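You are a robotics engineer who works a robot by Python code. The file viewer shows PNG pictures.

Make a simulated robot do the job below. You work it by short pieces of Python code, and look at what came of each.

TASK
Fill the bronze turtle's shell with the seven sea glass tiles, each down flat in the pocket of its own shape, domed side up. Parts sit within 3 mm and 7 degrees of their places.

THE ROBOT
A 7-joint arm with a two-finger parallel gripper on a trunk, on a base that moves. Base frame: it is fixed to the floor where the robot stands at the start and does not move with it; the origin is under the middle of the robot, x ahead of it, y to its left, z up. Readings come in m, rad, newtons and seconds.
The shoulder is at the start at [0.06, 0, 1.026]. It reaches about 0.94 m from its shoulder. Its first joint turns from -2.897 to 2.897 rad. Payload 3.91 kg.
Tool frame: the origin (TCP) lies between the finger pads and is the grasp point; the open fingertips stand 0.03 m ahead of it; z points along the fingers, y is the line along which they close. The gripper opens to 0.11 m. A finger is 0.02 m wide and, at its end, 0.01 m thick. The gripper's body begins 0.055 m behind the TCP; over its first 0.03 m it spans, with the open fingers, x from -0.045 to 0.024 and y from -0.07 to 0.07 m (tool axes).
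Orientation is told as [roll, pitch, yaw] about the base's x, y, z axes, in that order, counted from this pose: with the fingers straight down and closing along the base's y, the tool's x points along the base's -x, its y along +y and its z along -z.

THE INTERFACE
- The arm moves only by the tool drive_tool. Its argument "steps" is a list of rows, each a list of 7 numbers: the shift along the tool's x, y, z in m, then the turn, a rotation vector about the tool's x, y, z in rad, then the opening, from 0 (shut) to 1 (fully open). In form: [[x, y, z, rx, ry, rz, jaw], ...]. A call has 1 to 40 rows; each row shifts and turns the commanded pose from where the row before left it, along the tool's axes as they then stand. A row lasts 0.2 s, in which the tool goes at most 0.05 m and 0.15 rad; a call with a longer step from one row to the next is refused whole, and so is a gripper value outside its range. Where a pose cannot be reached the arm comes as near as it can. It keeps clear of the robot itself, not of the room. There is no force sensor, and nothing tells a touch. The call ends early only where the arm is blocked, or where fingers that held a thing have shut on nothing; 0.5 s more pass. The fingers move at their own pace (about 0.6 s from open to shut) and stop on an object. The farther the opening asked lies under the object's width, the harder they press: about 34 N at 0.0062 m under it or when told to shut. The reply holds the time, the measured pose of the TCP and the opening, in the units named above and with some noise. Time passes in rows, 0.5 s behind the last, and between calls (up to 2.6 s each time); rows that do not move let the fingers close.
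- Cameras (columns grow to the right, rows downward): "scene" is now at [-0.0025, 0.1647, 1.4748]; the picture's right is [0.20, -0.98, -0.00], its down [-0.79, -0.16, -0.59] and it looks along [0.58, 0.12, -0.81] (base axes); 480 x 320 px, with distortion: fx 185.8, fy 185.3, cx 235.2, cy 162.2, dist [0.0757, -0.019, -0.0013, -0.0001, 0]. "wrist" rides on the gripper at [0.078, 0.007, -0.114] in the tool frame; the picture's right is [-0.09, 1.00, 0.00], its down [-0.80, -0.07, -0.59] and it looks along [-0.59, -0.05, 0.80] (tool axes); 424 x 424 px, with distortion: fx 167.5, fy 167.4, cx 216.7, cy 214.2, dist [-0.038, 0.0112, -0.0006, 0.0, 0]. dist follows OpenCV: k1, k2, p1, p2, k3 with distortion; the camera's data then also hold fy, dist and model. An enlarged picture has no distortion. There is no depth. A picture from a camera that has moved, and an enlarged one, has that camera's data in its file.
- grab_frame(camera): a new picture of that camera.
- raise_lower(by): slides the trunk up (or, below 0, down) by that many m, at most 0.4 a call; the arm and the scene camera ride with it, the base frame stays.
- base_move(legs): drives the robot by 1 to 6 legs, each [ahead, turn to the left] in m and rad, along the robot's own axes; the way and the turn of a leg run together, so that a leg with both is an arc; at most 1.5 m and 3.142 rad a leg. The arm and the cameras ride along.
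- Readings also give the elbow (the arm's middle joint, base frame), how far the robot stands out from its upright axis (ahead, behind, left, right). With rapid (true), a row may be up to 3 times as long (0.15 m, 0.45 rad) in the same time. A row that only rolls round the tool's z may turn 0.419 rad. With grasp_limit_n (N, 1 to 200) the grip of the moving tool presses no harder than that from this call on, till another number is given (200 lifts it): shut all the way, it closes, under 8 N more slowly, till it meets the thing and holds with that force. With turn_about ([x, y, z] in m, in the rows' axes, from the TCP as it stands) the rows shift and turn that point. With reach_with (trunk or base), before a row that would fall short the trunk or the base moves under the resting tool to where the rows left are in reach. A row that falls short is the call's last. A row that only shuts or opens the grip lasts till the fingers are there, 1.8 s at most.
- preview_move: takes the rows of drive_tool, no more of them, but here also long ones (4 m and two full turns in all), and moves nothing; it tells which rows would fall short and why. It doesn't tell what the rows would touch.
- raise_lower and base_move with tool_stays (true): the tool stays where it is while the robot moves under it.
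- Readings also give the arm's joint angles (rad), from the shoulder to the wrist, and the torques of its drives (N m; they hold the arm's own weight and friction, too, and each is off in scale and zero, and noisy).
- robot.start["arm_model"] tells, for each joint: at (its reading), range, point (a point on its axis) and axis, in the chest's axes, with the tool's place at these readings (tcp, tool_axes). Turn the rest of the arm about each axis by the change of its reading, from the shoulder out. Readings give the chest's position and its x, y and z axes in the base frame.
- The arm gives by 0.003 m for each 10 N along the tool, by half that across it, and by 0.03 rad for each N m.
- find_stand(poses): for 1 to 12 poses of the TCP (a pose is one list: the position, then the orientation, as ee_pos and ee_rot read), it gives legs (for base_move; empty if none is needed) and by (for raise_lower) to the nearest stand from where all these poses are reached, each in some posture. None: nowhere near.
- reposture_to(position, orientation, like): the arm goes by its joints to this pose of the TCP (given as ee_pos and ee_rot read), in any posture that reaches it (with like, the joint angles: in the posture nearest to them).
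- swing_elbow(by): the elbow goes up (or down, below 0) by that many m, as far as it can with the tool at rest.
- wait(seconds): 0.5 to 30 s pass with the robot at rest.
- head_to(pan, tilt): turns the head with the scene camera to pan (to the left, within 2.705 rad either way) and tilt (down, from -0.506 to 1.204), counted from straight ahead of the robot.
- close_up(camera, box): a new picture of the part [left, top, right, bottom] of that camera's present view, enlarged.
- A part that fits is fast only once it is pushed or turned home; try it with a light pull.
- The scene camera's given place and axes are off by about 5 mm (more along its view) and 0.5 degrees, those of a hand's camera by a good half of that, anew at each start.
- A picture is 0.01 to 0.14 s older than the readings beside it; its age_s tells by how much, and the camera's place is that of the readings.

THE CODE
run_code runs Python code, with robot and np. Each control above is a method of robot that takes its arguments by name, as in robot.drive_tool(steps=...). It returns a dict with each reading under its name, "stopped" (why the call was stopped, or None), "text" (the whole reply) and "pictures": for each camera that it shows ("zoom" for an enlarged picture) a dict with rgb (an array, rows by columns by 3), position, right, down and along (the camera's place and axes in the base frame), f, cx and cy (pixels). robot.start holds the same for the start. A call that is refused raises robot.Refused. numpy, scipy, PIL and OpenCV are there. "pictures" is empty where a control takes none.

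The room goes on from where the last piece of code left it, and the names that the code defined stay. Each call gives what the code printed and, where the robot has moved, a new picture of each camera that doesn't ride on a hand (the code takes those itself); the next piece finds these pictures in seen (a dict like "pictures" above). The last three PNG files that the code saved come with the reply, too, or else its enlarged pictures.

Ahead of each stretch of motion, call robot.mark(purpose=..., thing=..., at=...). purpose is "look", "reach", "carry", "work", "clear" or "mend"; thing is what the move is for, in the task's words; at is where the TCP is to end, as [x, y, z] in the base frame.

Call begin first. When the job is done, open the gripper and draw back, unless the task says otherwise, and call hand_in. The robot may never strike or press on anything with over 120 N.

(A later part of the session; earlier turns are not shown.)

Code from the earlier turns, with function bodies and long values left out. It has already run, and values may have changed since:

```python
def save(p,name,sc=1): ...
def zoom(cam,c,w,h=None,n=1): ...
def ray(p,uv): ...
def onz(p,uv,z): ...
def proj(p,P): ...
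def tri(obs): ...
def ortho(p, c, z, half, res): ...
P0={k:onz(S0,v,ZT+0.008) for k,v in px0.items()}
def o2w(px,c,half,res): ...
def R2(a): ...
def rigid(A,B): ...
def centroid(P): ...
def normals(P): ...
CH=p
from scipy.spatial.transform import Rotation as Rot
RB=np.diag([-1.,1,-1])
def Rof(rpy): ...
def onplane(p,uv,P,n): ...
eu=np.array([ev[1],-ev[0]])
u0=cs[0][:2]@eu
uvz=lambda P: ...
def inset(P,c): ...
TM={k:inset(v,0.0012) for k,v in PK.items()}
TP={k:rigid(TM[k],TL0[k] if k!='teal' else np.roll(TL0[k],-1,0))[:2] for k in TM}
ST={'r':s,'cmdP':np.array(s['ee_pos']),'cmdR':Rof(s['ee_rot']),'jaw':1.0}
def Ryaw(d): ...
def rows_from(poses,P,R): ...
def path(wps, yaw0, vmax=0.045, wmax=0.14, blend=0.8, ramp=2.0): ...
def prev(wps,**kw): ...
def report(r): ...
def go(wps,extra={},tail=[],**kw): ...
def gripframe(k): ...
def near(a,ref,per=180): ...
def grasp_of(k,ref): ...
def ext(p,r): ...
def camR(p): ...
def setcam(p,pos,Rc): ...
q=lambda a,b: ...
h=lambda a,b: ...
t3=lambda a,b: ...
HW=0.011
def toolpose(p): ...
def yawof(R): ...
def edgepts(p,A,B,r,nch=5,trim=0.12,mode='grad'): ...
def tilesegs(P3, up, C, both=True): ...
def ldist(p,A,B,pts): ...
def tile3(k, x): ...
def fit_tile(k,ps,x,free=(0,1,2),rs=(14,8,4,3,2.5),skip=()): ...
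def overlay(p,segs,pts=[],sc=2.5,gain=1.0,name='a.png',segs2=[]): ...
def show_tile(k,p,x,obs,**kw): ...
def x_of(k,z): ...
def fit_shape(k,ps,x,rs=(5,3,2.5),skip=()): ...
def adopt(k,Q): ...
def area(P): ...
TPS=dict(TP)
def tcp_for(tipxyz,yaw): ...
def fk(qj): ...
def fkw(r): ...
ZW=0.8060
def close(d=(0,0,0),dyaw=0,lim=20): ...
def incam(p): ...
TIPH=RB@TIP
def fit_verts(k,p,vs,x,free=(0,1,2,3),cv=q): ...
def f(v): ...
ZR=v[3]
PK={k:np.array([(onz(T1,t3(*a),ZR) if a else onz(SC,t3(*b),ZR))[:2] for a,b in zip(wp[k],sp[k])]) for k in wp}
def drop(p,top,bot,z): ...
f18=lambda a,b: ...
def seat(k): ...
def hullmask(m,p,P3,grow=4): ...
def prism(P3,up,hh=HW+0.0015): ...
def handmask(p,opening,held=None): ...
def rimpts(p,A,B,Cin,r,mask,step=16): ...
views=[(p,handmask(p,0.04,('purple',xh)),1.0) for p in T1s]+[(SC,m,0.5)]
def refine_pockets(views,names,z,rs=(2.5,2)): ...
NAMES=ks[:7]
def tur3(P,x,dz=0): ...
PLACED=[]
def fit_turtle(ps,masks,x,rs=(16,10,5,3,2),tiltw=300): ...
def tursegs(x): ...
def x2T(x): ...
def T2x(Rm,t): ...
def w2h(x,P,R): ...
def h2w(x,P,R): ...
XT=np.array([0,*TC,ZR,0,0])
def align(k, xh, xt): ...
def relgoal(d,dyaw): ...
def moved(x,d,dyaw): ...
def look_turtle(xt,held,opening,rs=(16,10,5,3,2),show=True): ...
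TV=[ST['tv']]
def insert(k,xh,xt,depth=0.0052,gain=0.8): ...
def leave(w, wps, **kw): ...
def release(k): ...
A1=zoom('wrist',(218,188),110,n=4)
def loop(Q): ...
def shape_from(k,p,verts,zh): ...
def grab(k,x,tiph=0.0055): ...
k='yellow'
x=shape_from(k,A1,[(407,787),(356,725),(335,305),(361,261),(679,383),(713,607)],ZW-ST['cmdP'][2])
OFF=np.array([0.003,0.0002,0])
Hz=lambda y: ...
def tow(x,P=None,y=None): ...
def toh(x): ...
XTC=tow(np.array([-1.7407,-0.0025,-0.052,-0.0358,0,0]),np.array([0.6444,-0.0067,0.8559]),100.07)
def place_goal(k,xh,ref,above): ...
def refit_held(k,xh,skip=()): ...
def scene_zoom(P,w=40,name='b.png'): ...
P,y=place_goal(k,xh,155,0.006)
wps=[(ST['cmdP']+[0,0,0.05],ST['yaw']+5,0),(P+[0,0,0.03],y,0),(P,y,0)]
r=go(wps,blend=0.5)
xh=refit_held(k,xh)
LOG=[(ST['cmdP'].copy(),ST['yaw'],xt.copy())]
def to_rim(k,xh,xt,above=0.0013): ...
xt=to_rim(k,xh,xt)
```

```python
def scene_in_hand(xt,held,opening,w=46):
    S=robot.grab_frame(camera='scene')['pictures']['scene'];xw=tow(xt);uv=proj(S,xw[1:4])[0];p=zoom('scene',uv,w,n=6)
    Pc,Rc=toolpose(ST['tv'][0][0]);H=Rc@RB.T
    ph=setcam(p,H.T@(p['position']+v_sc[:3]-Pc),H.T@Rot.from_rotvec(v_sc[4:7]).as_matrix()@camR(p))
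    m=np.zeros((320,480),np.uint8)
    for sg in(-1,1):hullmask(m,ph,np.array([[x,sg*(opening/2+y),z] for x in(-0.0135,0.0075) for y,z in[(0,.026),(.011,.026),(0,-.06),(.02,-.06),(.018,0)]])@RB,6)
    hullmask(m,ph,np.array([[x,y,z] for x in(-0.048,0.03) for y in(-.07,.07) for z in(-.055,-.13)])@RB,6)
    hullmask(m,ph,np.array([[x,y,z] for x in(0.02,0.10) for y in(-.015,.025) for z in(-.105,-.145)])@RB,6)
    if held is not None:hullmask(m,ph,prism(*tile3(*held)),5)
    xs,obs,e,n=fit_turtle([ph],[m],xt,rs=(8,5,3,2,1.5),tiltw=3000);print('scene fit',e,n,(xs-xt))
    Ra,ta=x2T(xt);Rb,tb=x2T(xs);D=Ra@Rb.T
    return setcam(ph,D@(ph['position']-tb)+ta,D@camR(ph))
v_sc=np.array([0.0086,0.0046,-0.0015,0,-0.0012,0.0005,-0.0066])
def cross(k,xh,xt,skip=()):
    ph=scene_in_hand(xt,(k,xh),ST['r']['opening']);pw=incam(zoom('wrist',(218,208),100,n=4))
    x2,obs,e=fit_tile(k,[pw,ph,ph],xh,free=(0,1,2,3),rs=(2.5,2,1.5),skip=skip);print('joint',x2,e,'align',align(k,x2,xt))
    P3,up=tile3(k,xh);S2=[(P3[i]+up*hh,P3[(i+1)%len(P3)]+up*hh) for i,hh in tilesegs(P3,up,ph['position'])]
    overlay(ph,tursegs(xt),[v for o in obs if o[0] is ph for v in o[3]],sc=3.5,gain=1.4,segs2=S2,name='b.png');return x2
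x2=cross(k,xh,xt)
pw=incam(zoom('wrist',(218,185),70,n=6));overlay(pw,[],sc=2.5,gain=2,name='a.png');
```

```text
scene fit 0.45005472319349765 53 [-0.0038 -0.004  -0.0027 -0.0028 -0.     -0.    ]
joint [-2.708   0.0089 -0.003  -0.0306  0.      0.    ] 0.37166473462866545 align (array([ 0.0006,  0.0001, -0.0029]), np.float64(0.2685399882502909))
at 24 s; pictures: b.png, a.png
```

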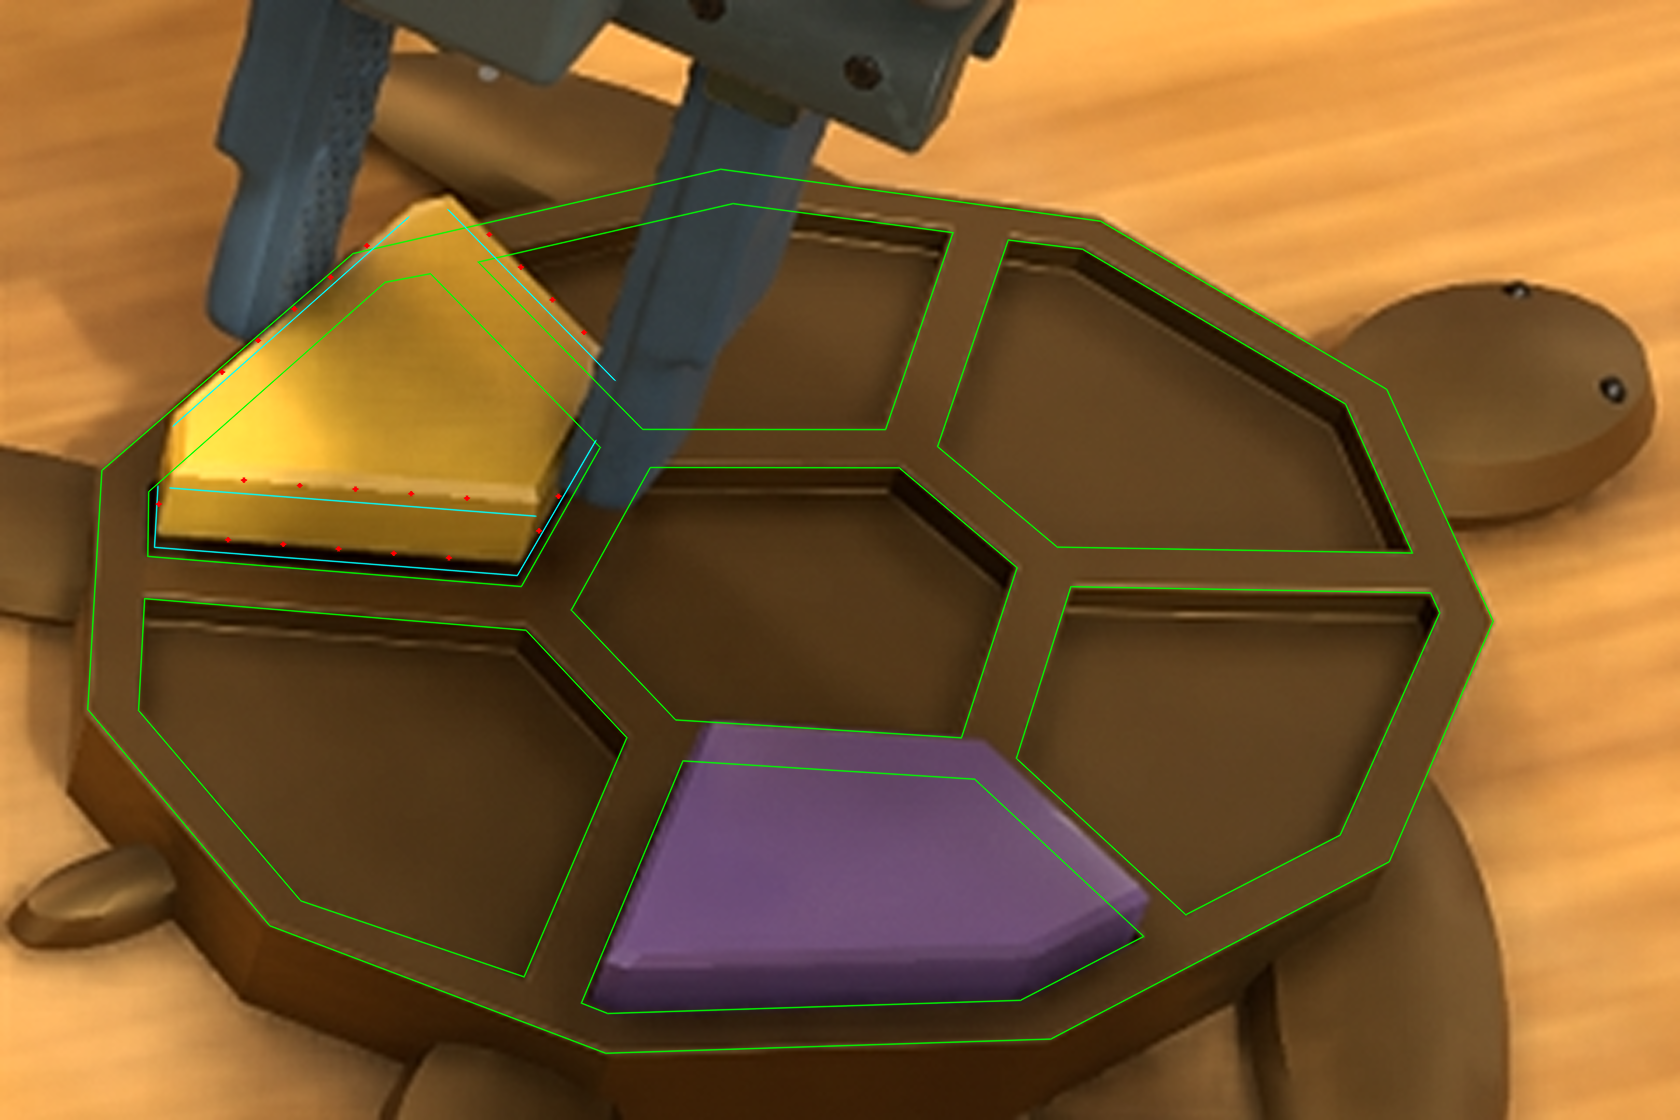

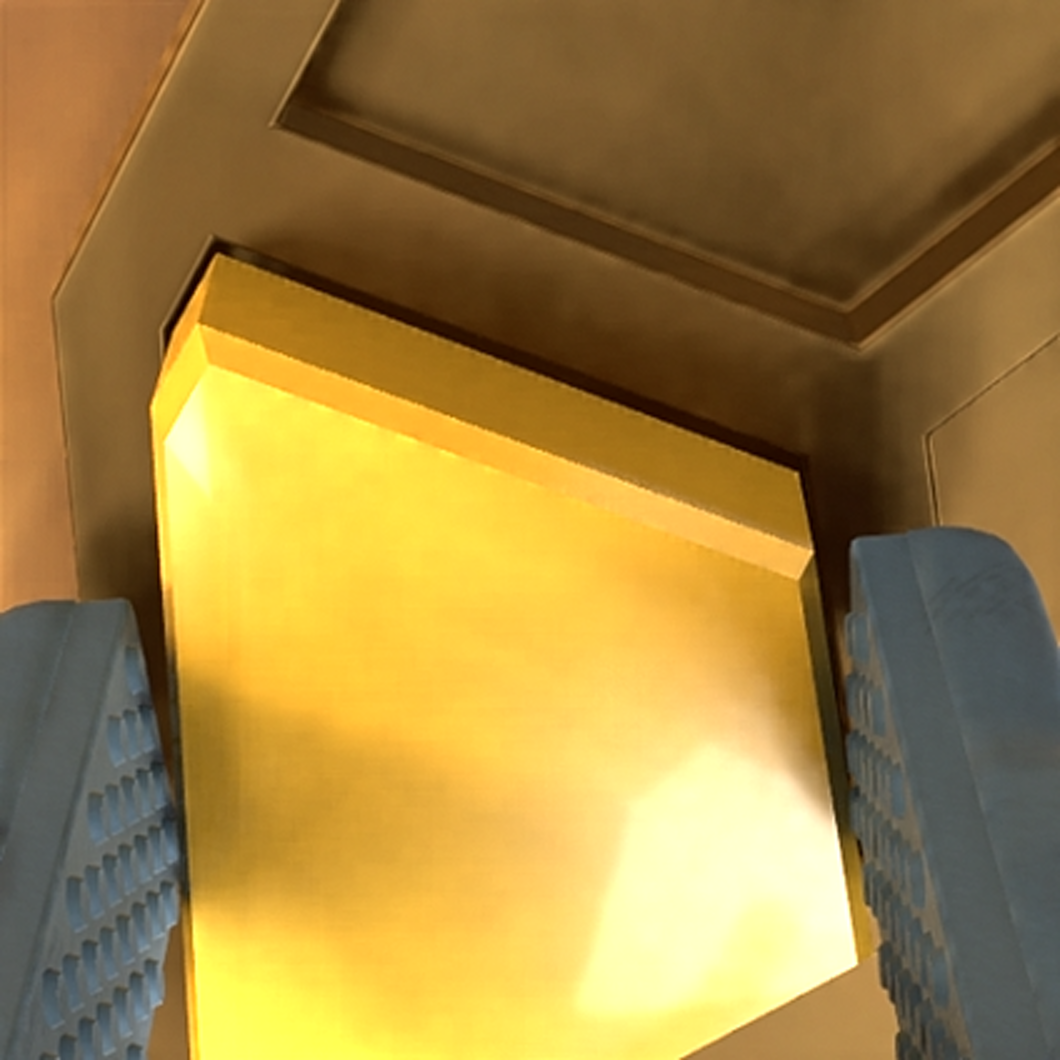

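```python
def normscale(k,gap=0.92):
    for i in range(3):
        n,L=normals(PK[k]);L=L[L>0.009];g=(seat(k)[1].mean(1)*L).sum()/L.sum();c=centroid(TM[k]);r=2*area(TM[k])/normals(TM[k])[1].sum();sc=1+(g-gap)/1000/r
        TM[k]=(TM[k]-c)*sc+c
        if i==0:print('gap',round(g,2),'scale',round(sc,4))
normscale(k);xh=refit_held(k,x2);print(align(k,xh,xt))
LOG.append((ST['cmdP'].copy(),ST['yaw'],xt.copy()))
xp=insert(k,xh,xt,depth=0.007,gain=1.0);xp[3]-=0.003
xh2=refit_held(k,xh,skip=[(i,0.0) for i in range(6)])
xt=look_turtle(xp,(k,xh2),ST['r']['opening']);print(align(k,xh2,xt));cross(k,xh2,xt,skip=[(i,0.0) for i in range(6)]);
```

```text
gap 0.71 scale 0.9911
held [-2.7023  0.009  -0.0027 -0.031   0.      0.    ] change mm [ 0.12  0.39 -0.42] rms 0.55
(array([ 0.0005, -0.0002, -0.0025]), np.float64(-0.0695470876880498))
t 25.0 stopped None pos [0.7216, 0.0531, 0.8502] rot [  0.06  -0.23 154.53] open 0.0428 | err mm [ 2.6 -0.5  4.9]
  q [-2.728, -1.349, -1.883, 1.087, -1.222, 1.41, -2.089] tau [-0.24, 24.52, 7.29, -2.63, -0.2, -0.61, 0.16] elbow [0.4173, -0.1192, 1.0971] chest [0.0, -0.0003, 1.0253]
held [-2.7143  0.0096 -0.0026 -0.0315  0.      0.    ] change mm [ 0.58  0.09 -0.52] rms 0.47
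turtle in hand [-2.6976 -0.0026  0.0581 -0.0273  0.0035  0.0059] rms 0.63 386 | world [ 0.0025  0.6968  0.0004  0.8199 -0.0042  0.0014]
(array([-0.0001, -0.0001,  0.004 ]), np.float64(0.5906851193419848))
scene fit 0.43573762097437896 47 [-0.005  -0.0052 -0.0013 -0.0015 -0.     -0.    ]
joint [-2.7054  0.0088 -0.0029 -0.0304  0.      0.    ] 0.3704295232773571 align (array([0.0007, 0.0003, 0.0029]), np.float64(0.07976504496470037))
at 25 s; pictures: scene, a.png, b.png
```

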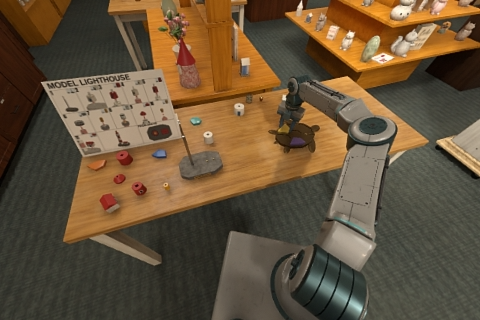

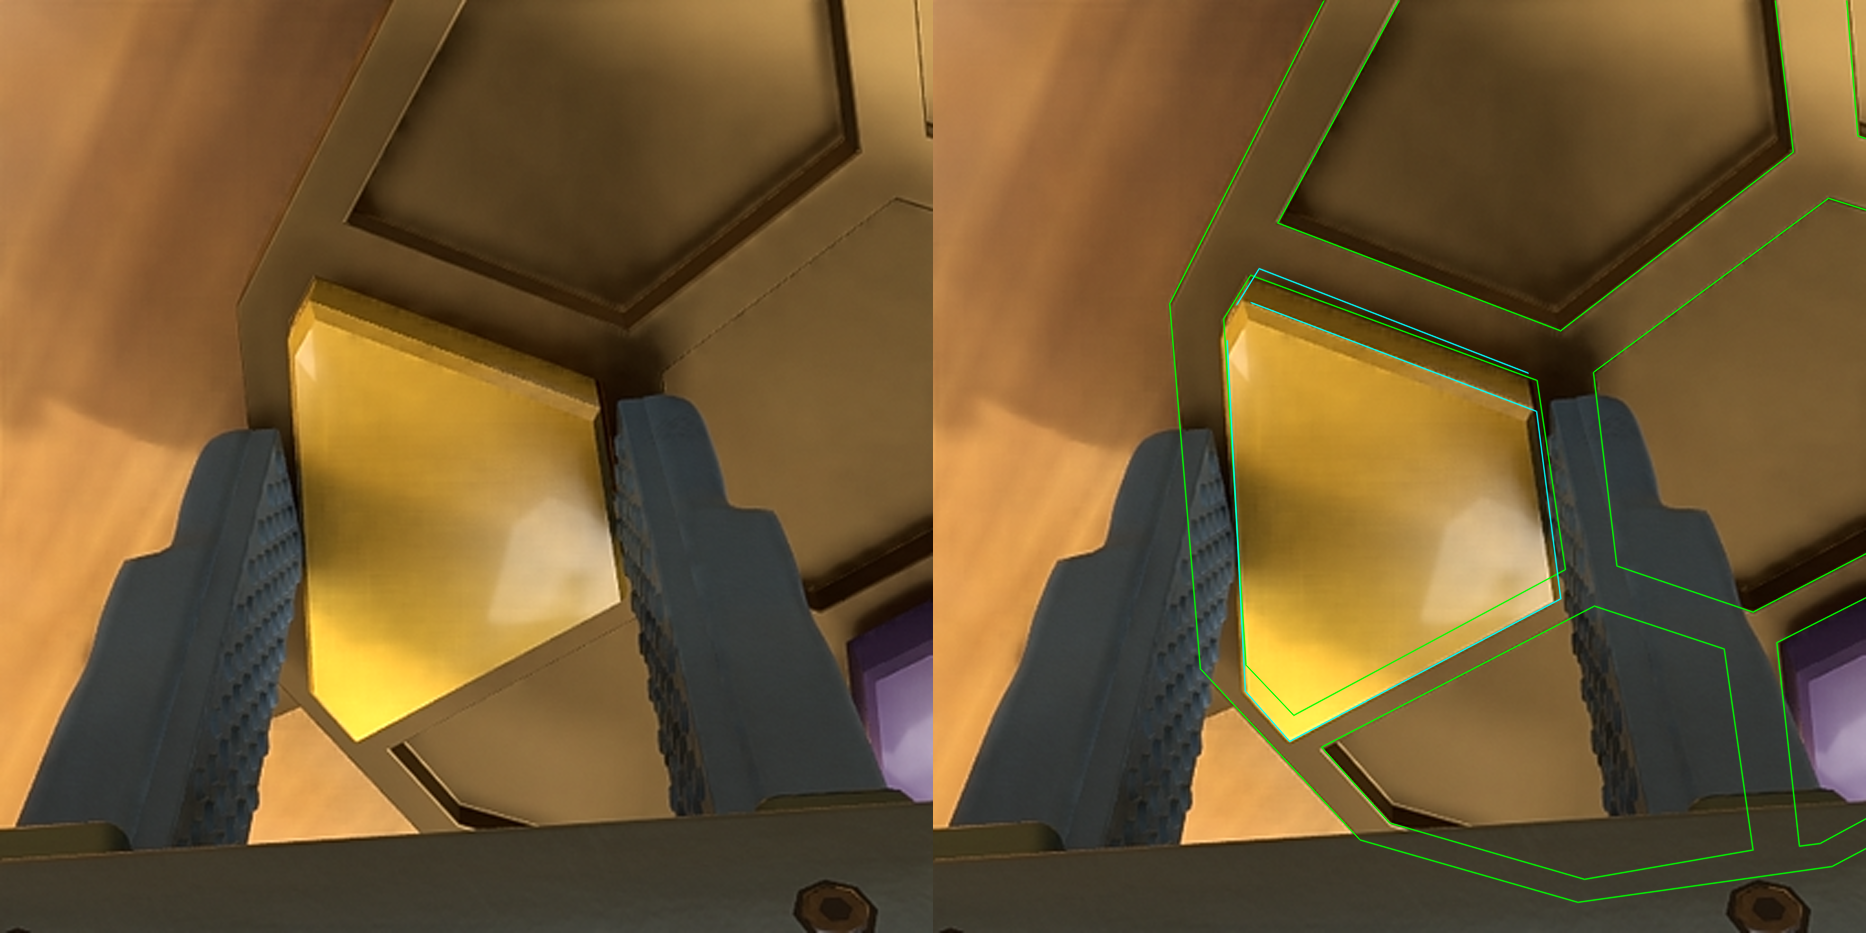

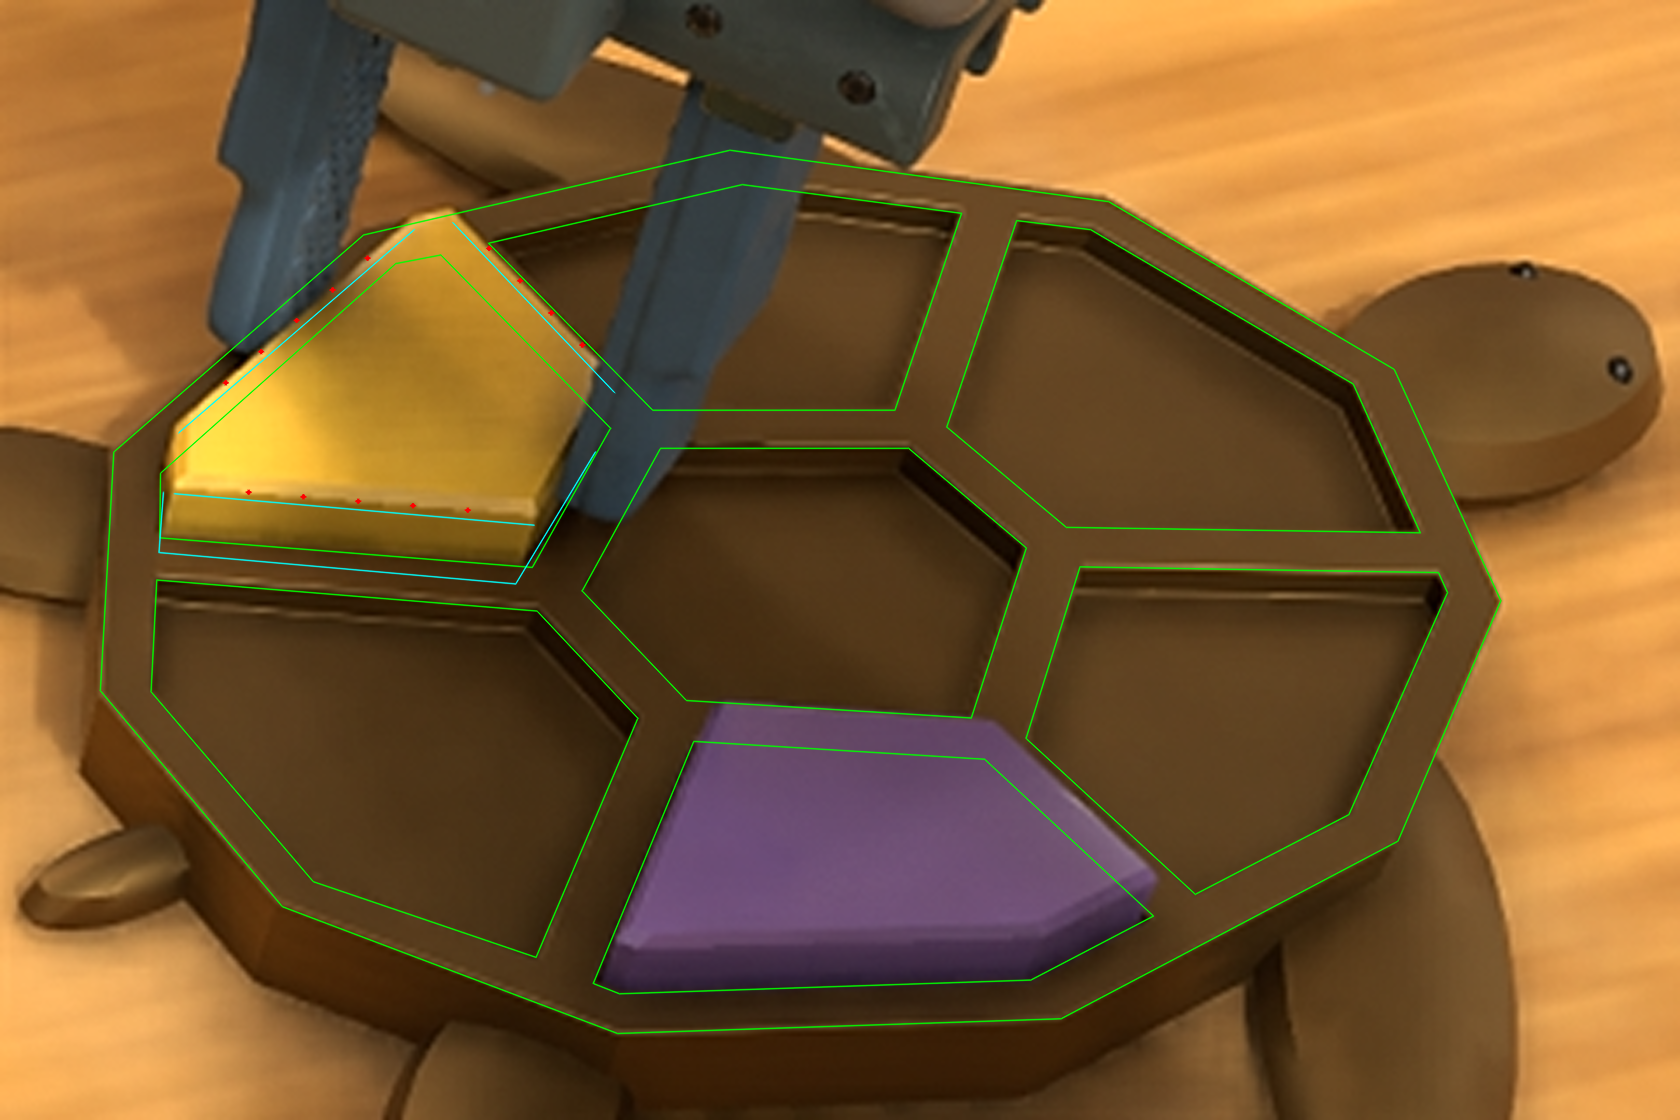

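```python
r=release('yellow');PLACED.append('yellow')
W=robot.grab_frame(camera='wrist')['pictures']['wrist'];save(W,'a.png',2)
for kk in ['green','white','teal','blue','orange']:print(kk,proj(W,P0[kk]))
# reach from candidate stands (turn, then straight ahead)
for turn,dist in [(0.42,0.27),(0.42,0.29),(0.45,0.28),(0.45,0.30)]:
    f_=np.array([np.cos(turn),np.sin(turn)]);l_=np.array([-f_[1],f_[0]]);c=f_*dist;sh=c+0.06*f_
    print(turn,dist,{kk:round(float(np.linalg.norm(P0[kk][:2]-sh)),3) for kk in ['green','white','teal','blue','orange','turtle']},'chest u',[(round(float((c+f_*a+l_*b)@eu-u0),3)) for a,b in[(0.17,0.215),(0.17,-0.13),(0.06,0.26)]])
print(onz(CH,h(485,78),0.2),onz(CH,h(300,0),0.2))
save(zoom('wrist',(60,300),118,n=2),'b.png',2);save(zoom('wrist',(364,280),118,n=2),'c.png',2)
```

```text
t 25.6 stopped None pos [0.7213, 0.0524, 0.8444] rot [ -0.06  -0.23 154.53] open 0.0527 | err mm [ 2.3 -1.2 -0.9]
  q [-2.73, -1.353, -1.885, 1.082, -1.223, 1.407, -2.091] tau [-0.22, 25.49, 7.6, -2.49, -0.01, -0.04, 0.15] elbow [0.4165, -0.118, 1.0968] chest [0.0004, -0.0002, 1.0252]
green [[ 296946.93   -228867.2874]]
white [[-11926.7501 -18307.2165]]
teal [[ 22.2025 305.5312]]
blue [[100.924  346.6431]]
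orange [[ 86.7754 364.0165]]
0.42 0.27 {'green': 0.644, 'white': 0.678, 'teal': 0.545, 'blue': 0.489, 'orange': 0.695, 'turtle': 0.411} chest u [0.053, 0.029, -0.053]
0.42 0.29 {'green': 0.636, 'white': 0.661, 'teal': 0.526, 'blue': 0.476, 'orange': 0.686, 'turtle': 0.396} chest u [0.073, 0.049, -0.033]
0.45 0.28 {'green': 0.65, 'white': 0.675, 'teal': 0.533, 'blue': 0.475, 'orange': 0.681, 'turtle': 0.411} chest u [0.058, 0.044, -0.05]
0.45 0.3 {'green': 0.643, 'white': 0.658, 'teal': 0.513, 'blue': 0.462, 'orange': 0.672, 'turtle': 0.397} chest u [0.078, 0.063, -0.03]
[0.0548 0.2361 0.2   ] [-0.0094  0.0491  0.2   ]
at 26 s; pictures: scene, a.png, b.png, c.png
```

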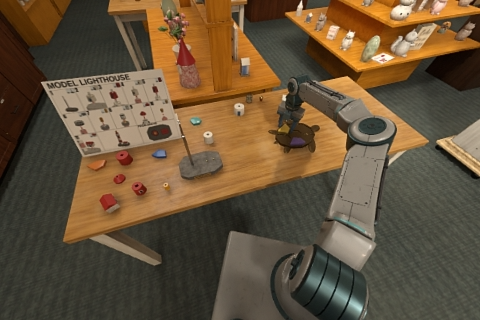

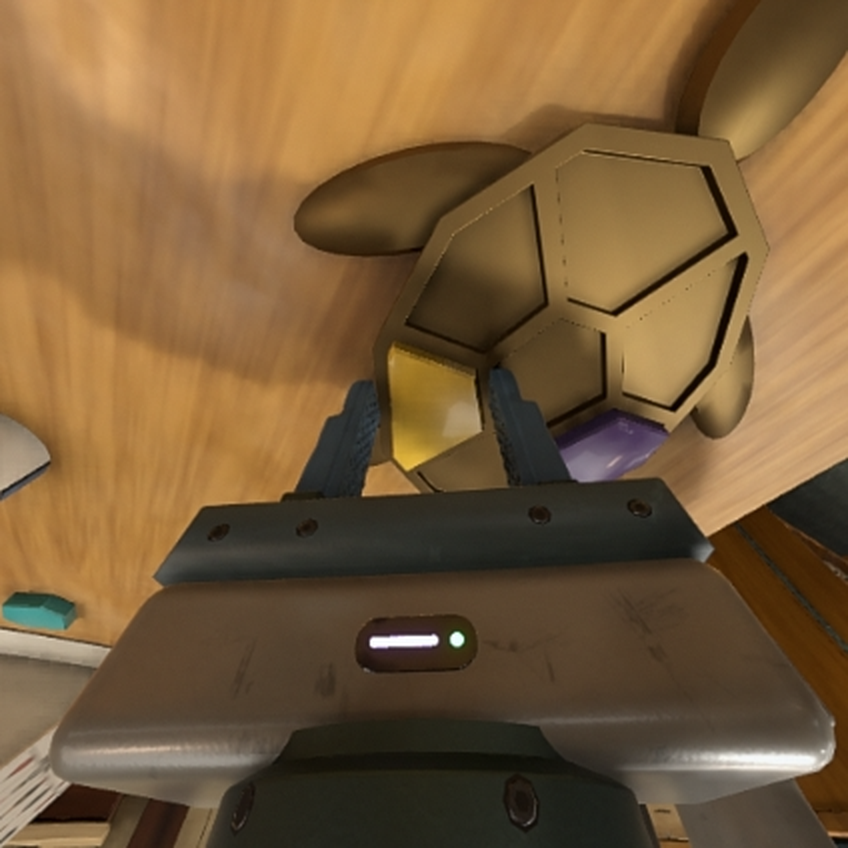

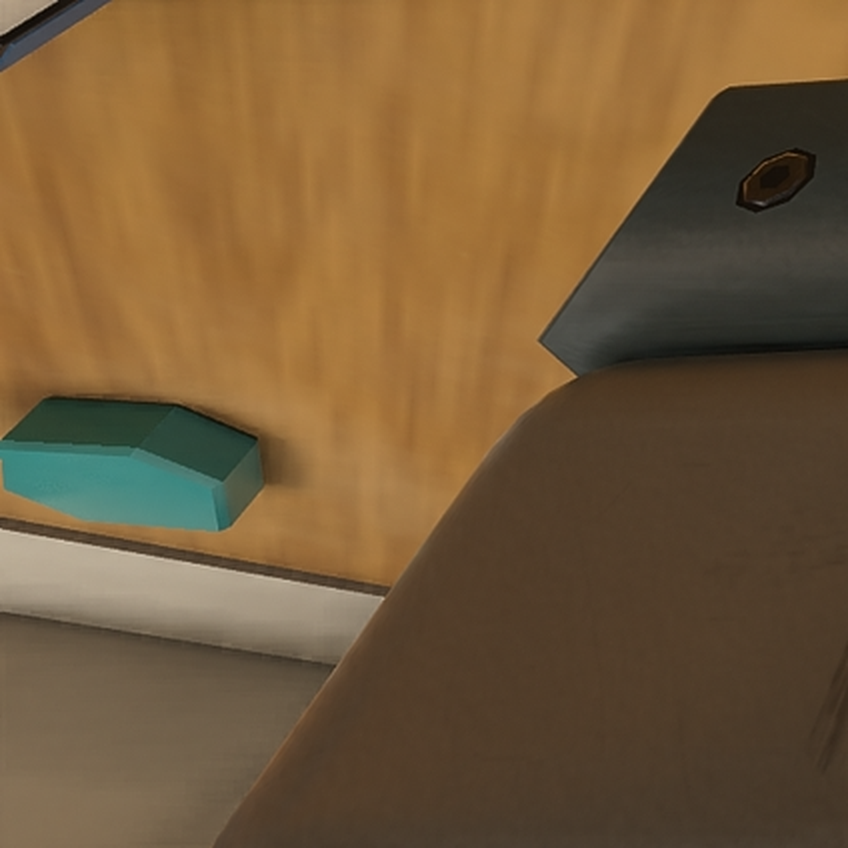

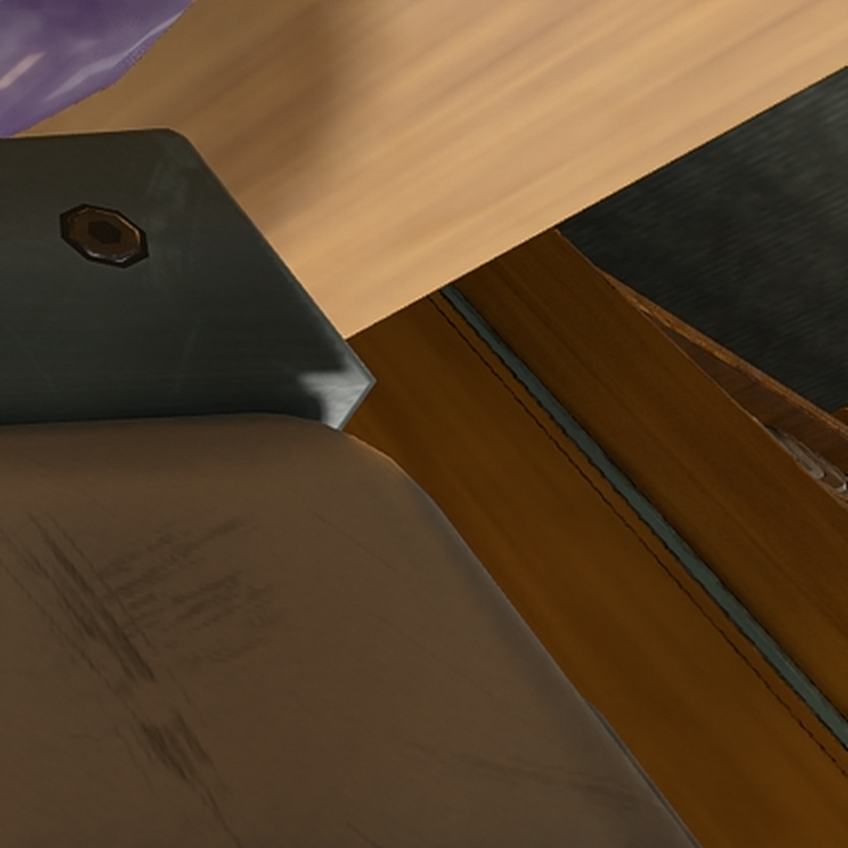

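```python
save((zoom('wrist',(25,305),48,n=4)['rgb']*1.8).clip(0,255),'c.png',2)
tg=np.array([0.70,0.0,0.905])
robot.mark(purpose='clear',thing='yellow sea glass tile',at=tg.tolist())
r=go([(ST['cmdP']+[0,0,0.04],ST['yaw'],ST['jaw']),(tg,120,0.62)],blend=0.4)
robot.mark(purpose='reach',thing='green sea glass tile',at=[0.78,-0.297,0.837])
r=robot.raise_lower(by=0.125);ST['cmdP']=ST['cmdP']+[0,0,0.125];ST['r']=r;report(r)
W=robot.grab_frame(camera='wrist')['pictures']['wrist'];save(W,'a.png',2)
CB=zoom('wrist',(364,270),118,n=2);save(CB,'b.png',2)
```

```text
t 27.4 stopped None pos [0.7009, -0.0002, 0.9062] rot [ -0.17   0.   119.92] open 0.0681 | err mm [ 0.9 -0.2  1.2]
  q [-2.594, -1.22, -1.883, 1.197, -1.127, 1.422, -1.532] tau [-0.76, 23.57, 7.89, -3.7, 0.07, 0.15, 0.05] elbow [0.3864, -0.1584, 1.1468] chest [0.0003, -0.0003, 1.0252]
t 29.6 stopped None pos [0.7024, -0.0006, 1.0306] rot [ -0.11   0.   120.03] open 0.0681 | err mm [ 2.4 -0.6  0.6]
  q [-2.595, -1.22, -1.885, 1.194, -1.127, 1.424, -1.536] tau [-0.07, 24.45, 8.2, -3.78, 0.12, 0.13, 0.07] elbow [0.3855, -0.1546, 1.2679] chest [0.0, -0.0009, 1.1491]
at 30 s; pictures: scene, c.png, a.png, b.png
```

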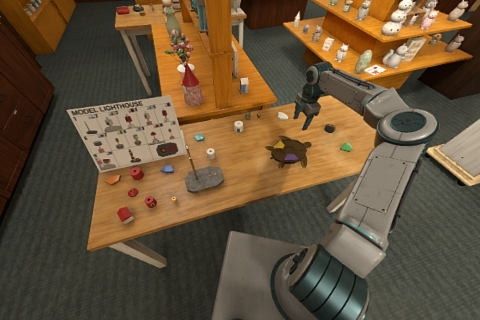

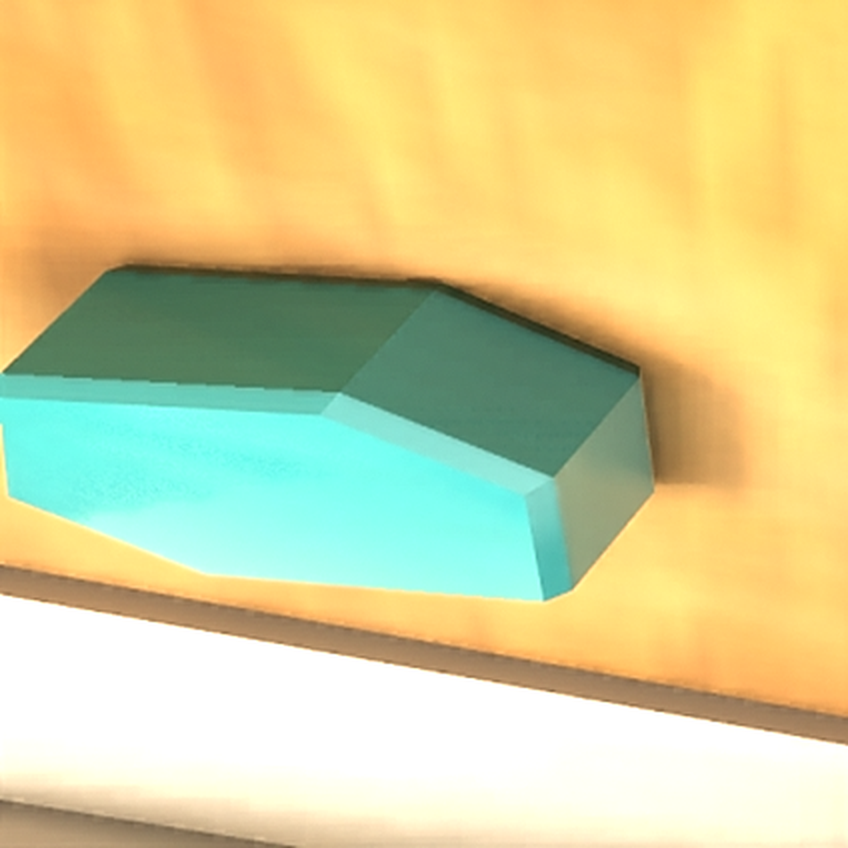

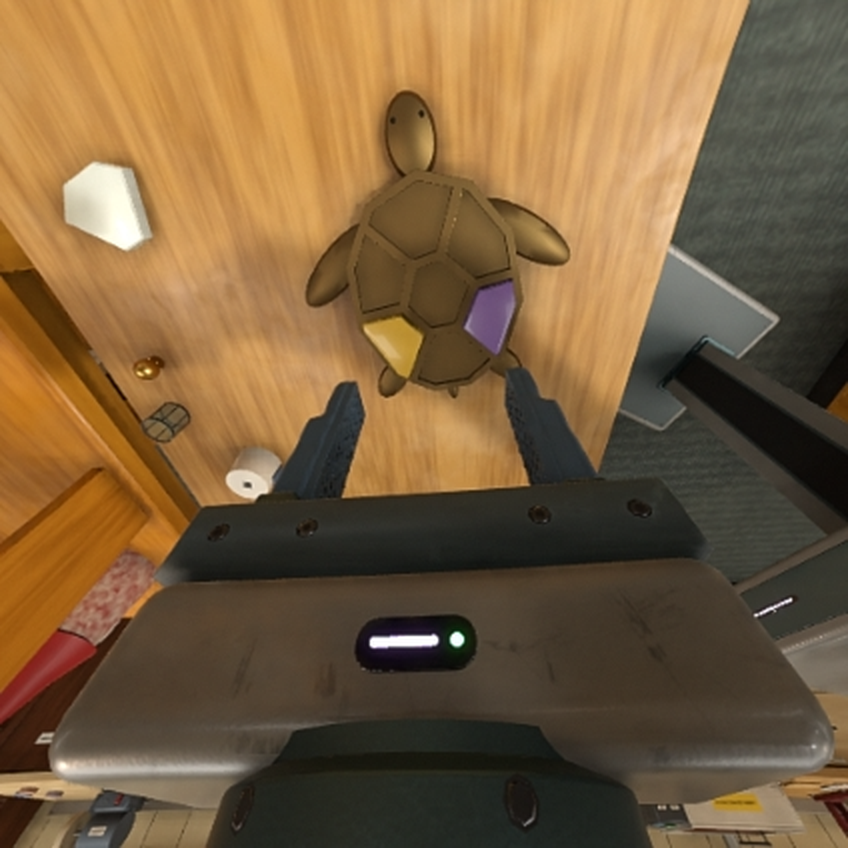

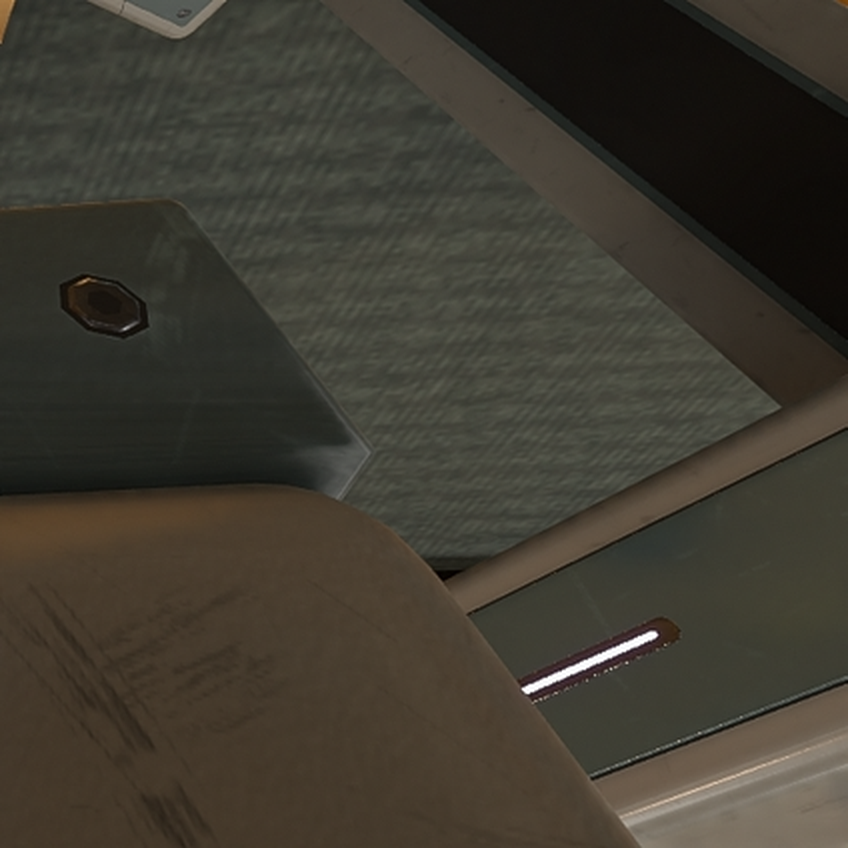

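```python
print('column foot',onz(W,h(668,388),0.2),onz(W,h(706,345),0.2),'base rear',onz(W,h(779,319),0.2),onz(W,h(660,431),0.2))
print('chest bottom',onplane(CB,h(780,408),np.array([0.17,0,0]),np.array([1.,0,0])),onplane(CB,h(460,575),np.array([0.17,0,0]),np.array([1.,0,0])),'top',onplane(CB,h(700,785),np.array([0.17,0,0]),np.array([1.,0,0])))
XTC=tow(LOG[-1][2],LOG[-1][0],LOG[-1][1]);print(XTC)
xt=look_turtle(toh(XTC),None,0.068,show=False);print(tow(xt));LOG.append((ST['cmdP'].copy(),ST['yaw'],xt.copy()));TV.append(ST['tv'])
def asworld(tv,placed):
    ps,x,op,held=tv;Ra,ta=x2T(XT);Rb,tb=x2T(x);D=Ra@Rb.T;out=[]
    for p in ps:
        ph=incam(p);m=handmask(p,op,held)
        for kk in placed:
            Q=seat(kk)[0];hullmask(m,ph,np.vstack([tur3(Q,x,0),tur3(Q,x,0.008)]),grow=8)
        out.append((setcam(ph,D@(ph['position']-tb)+ta,D@camR(ph)),m,1.0 if x[3]<-0.1 else 0.6))
    return out
allv=views[:4]+asworld(TV[0],[])+asworld(TV[1],['purple'])+asworld(TV[2],['purple','yellow'])
refine_pockets(allv,NAMES,ZR,rs=(3,2))
p=incam(zoom('wrist',(218,140),120,n=4));overlay(p,tursegs(xt),sc=3,gain=1.3)
AW=zoom('wrist',(54,103),64,n=4);save(AW,'b.png',2)
```

```text
column foot [-0.1782  0.0875  0.2   ] [-0.1659 -0.07    0.2   ] base rear [-0.2917 -0.2172  0.2   ] [-0.2922  0.2272  0.2   ]
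chest bottom [0.17   0.0314 0.9074] [0.17   0.1486 0.9084] top [0.17   0.1285 0.9881]
[ 0.0014  0.6998 -0.0013  0.8215  0.      0.    ]
turtle in hand [-2.0943  0.0015  0.0039 -0.2067  0.0005  0.0007] rms 0.39 403 | world [ 0.001   0.698  -0.0001  0.8226  0.0006 -0.0018]
[ 0.0001  0.6976 -0.0031  0.8233  0.      0.    ]
orange rms 0.3 moved [0.  0.  0.  0.1 0.  0. ] gaps [[0.6, -0.1], [0.8, 0.8], [0.4, 0.6], [0.3, 0.5], [0.6, 0.6]]
blue rms 0.14 moved [0.  0.1 0.1 0.  0.1] gaps [[0.8, 0.4], [0.7, 0.7], [0.6, 0.7], [0.6, 0.6], [0.7, 0.9]]
teal rms 0.19 moved [0.1 0.  0.1 0.1 0.2 0.1] gaps [[1.0, 1.0], [0.4, 0.6], [0.4, 0.5], [0.7, 0.6], [0.9, 0.9], [0.3, -0.0]]
yellow rms 0.23 moved [0.  0.2 0.4 0.1 0.1 0. ] gaps [[0.7, 1.3], [1.0, 0.9], [0.6, 0.9], [1.0, 1.4], [0.9, 0.7]]
purple rms 0.23 moved [0.  0.  0.  0.1 0.1 0. ] gaps [[1.0, 0.8], [0.9, 0.9], [0.9, 1.0], [1.0, 0.7], [0.9, 1.0]]
white rms 0.12 moved [1.1 0.8 0.2 0.2 0.5 0.7] gaps [[0.1, 0.5], [0.7, 0.0], [1.4, 1.1], [0.4, 0.4], [0.6, 0.4], [0.9, 0.5]]
green rms 0.21 moved [0.  0.  0.  0.1 0.1 0. ] gaps [[0.5, 0.4], [1.0, 1.3], [0.5, 0.3], [0.0, 0.8], [0.5, 1.1], [0.6, 0.4]]
at 30 s; pictures: a.png, b.png
```

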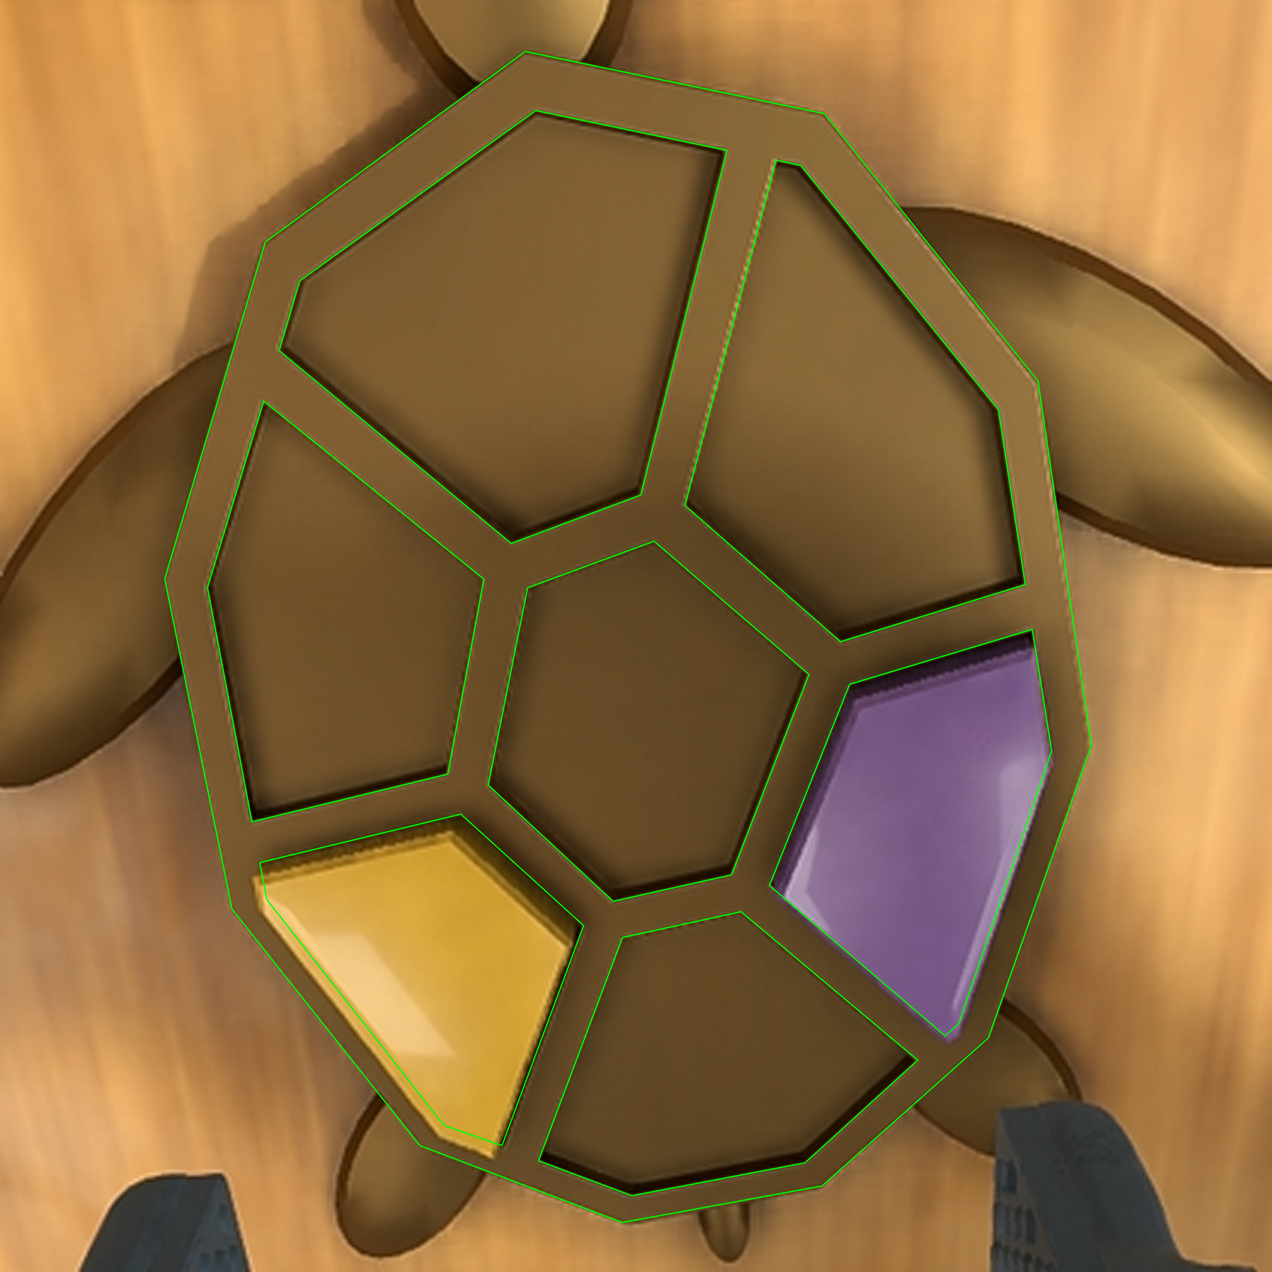

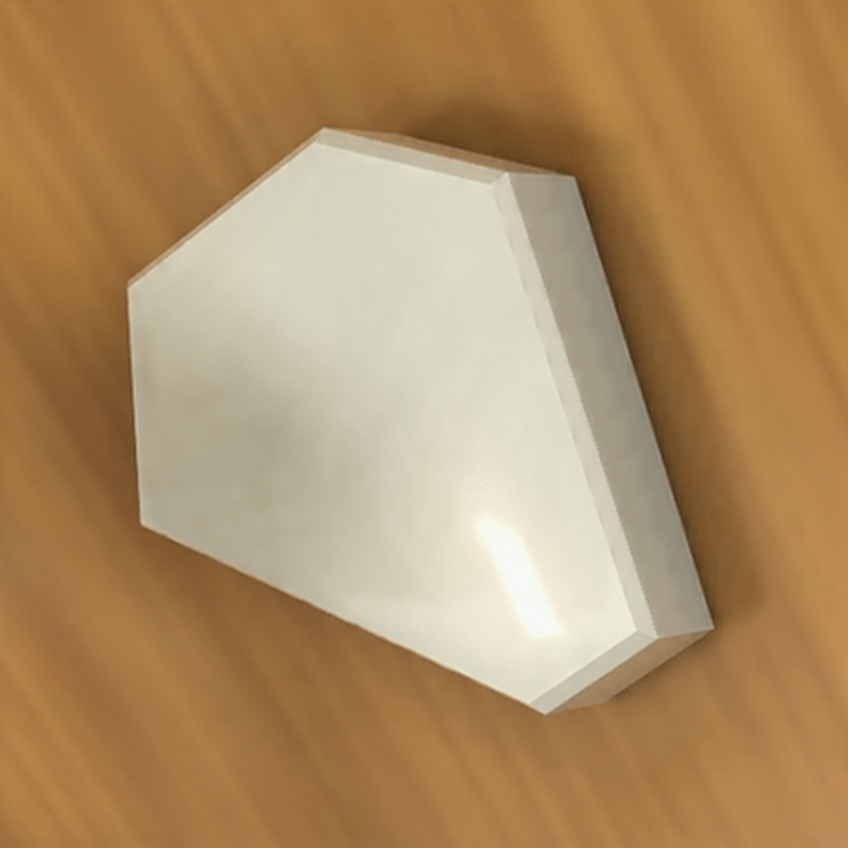

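```python
robot.mark(purpose='reach',thing='green sea glass tile',at=[0.78,-0.297,0.837])
r=robot.base_move(legs=[[0,0.45],[0.30,0]],tool_stays=True);ST['r']=r;print(r['text'])
```

```text
time: 39.9
ee_pos: [0.7044, 0.0028, 1.0309]
ee_rot: [0.002, 0.0, 2.095]
opening: 0.0681
joint angles: [-1.279, -0.953, -1.723, 2.143, -1.091, 1.14, -1.52]
joint torques: [0.06, 14.9, 7.69, -3.62, 0.13, 0.11, 0.17]
elbow: [0.4148, -0.1468, 1.3654]
trunk travel left (down, up): [-0.596, 0.014]
robot x, y, heading: [0.2727, 0.1281, 0.452]
stands out: [0.39, 0.257, 0.258, 0.406]
chest position: [0.2733, 0.1314, 1.1514]
chest axes: [[0.9007, 0.4345, -0.0004], [-0.4345, 0.9007, 0.0001], [0.0004, 0.0001, 1.0]]
head pan, tilt: [0.197, 0.939]
at 40 s; pictures: scene
```

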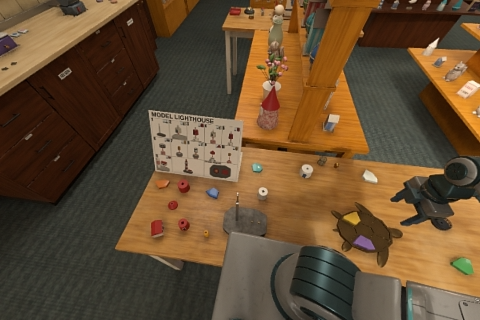

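```python
W=robot.grab_frame(camera='wrist')['pictures']['wrist'];Pc,Rc=toolpose(W);print(Pc,yawof(Rc),fkw(r)[0],yawof(fkw(r)[1]))
ST['cmdP']=(Pc+np.array(r['ee_pos']))/2;ST['yaw']=120.0
xt=look_turtle(xt,None,0.068,show=False);X2=tow(xt);print(X2)
S1=robot.grab_frame(camera='scene')['pictures']['scene'];Z1={};XS={};ims=[]
for kk in ['green','white','teal','blue','orange']:
    TP[kk]=TPS[kk];x0=x_of(kk,ZW);uv=proj(S1,x0[1:4]+[0,0,.005])[0];uv[0]=min(uv[0],461)
    Z1[kk]=zoom('scene',uv,36,n=4);x1,obs,e=fit_tile(kk,[Z1[kk]],x0,rs=(22,14,8,4,3,2));XS[kk]=x1;print(kk,x1,x1-x0,e)
    ims.append(show_tile(kk,Z1[kk],x1,obs,sc=1.2,name=None))
ims.append(ims[0]*0);save(np.vstack([np.hstack(ims[:3]),np.hstack(ims[3:])]),'a.png')
SG1=zoom('scene',(210,170),200,n=2);save(SG1,'b.png',3)
```

```text
[0.704 0.003 1.03 ] [  0.1383  -0.1156 120.0826] [0.7047 0.0028 1.0314] [  0.0229   0.0304 120.0144]
turtle in hand [-2.0934  0.0002  0.007  -0.2077 -0.0008  0.002 ] rms 0.19 402 | world [ 0.0025  0.6972 -0.0003  0.8223 -0.0008  0.0014]
[ 0.001   0.6997 -0.0029  0.8227  0.      0.    ]
green [ 1.6195  0.7821 -0.295   0.806   0.      0.    ] [-0.0172  0.0031  0.0016  0.      0.      0.    ] 0.8496905357124039
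white [-2.9456  0.979   0.0583  0.806   0.      0.    ] [-0.0088  0.0018  0.0011  0.      0.      0.    ] 0.1977123054555436
teal [-0.8639  0.6981  0.516   0.806   0.      0.    ] [0.0005 0.0021 0.0001 0.     0.     0.    ] 0.6337058334670055
blue [2.8409 0.4552 0.6019 0.806  0.     0.    ] [-0.0754  0.0032  0.0008  0.      0.      0.    ] 1.070709975978547
orange [2.7175 0.3467 0.8274 0.806  0.     0.    ] [-0.0056  0.0025 -0.0007  0.      0.      0.    ] 0.6040845528239105
at 40 s; pictures: a.png, b.png
```

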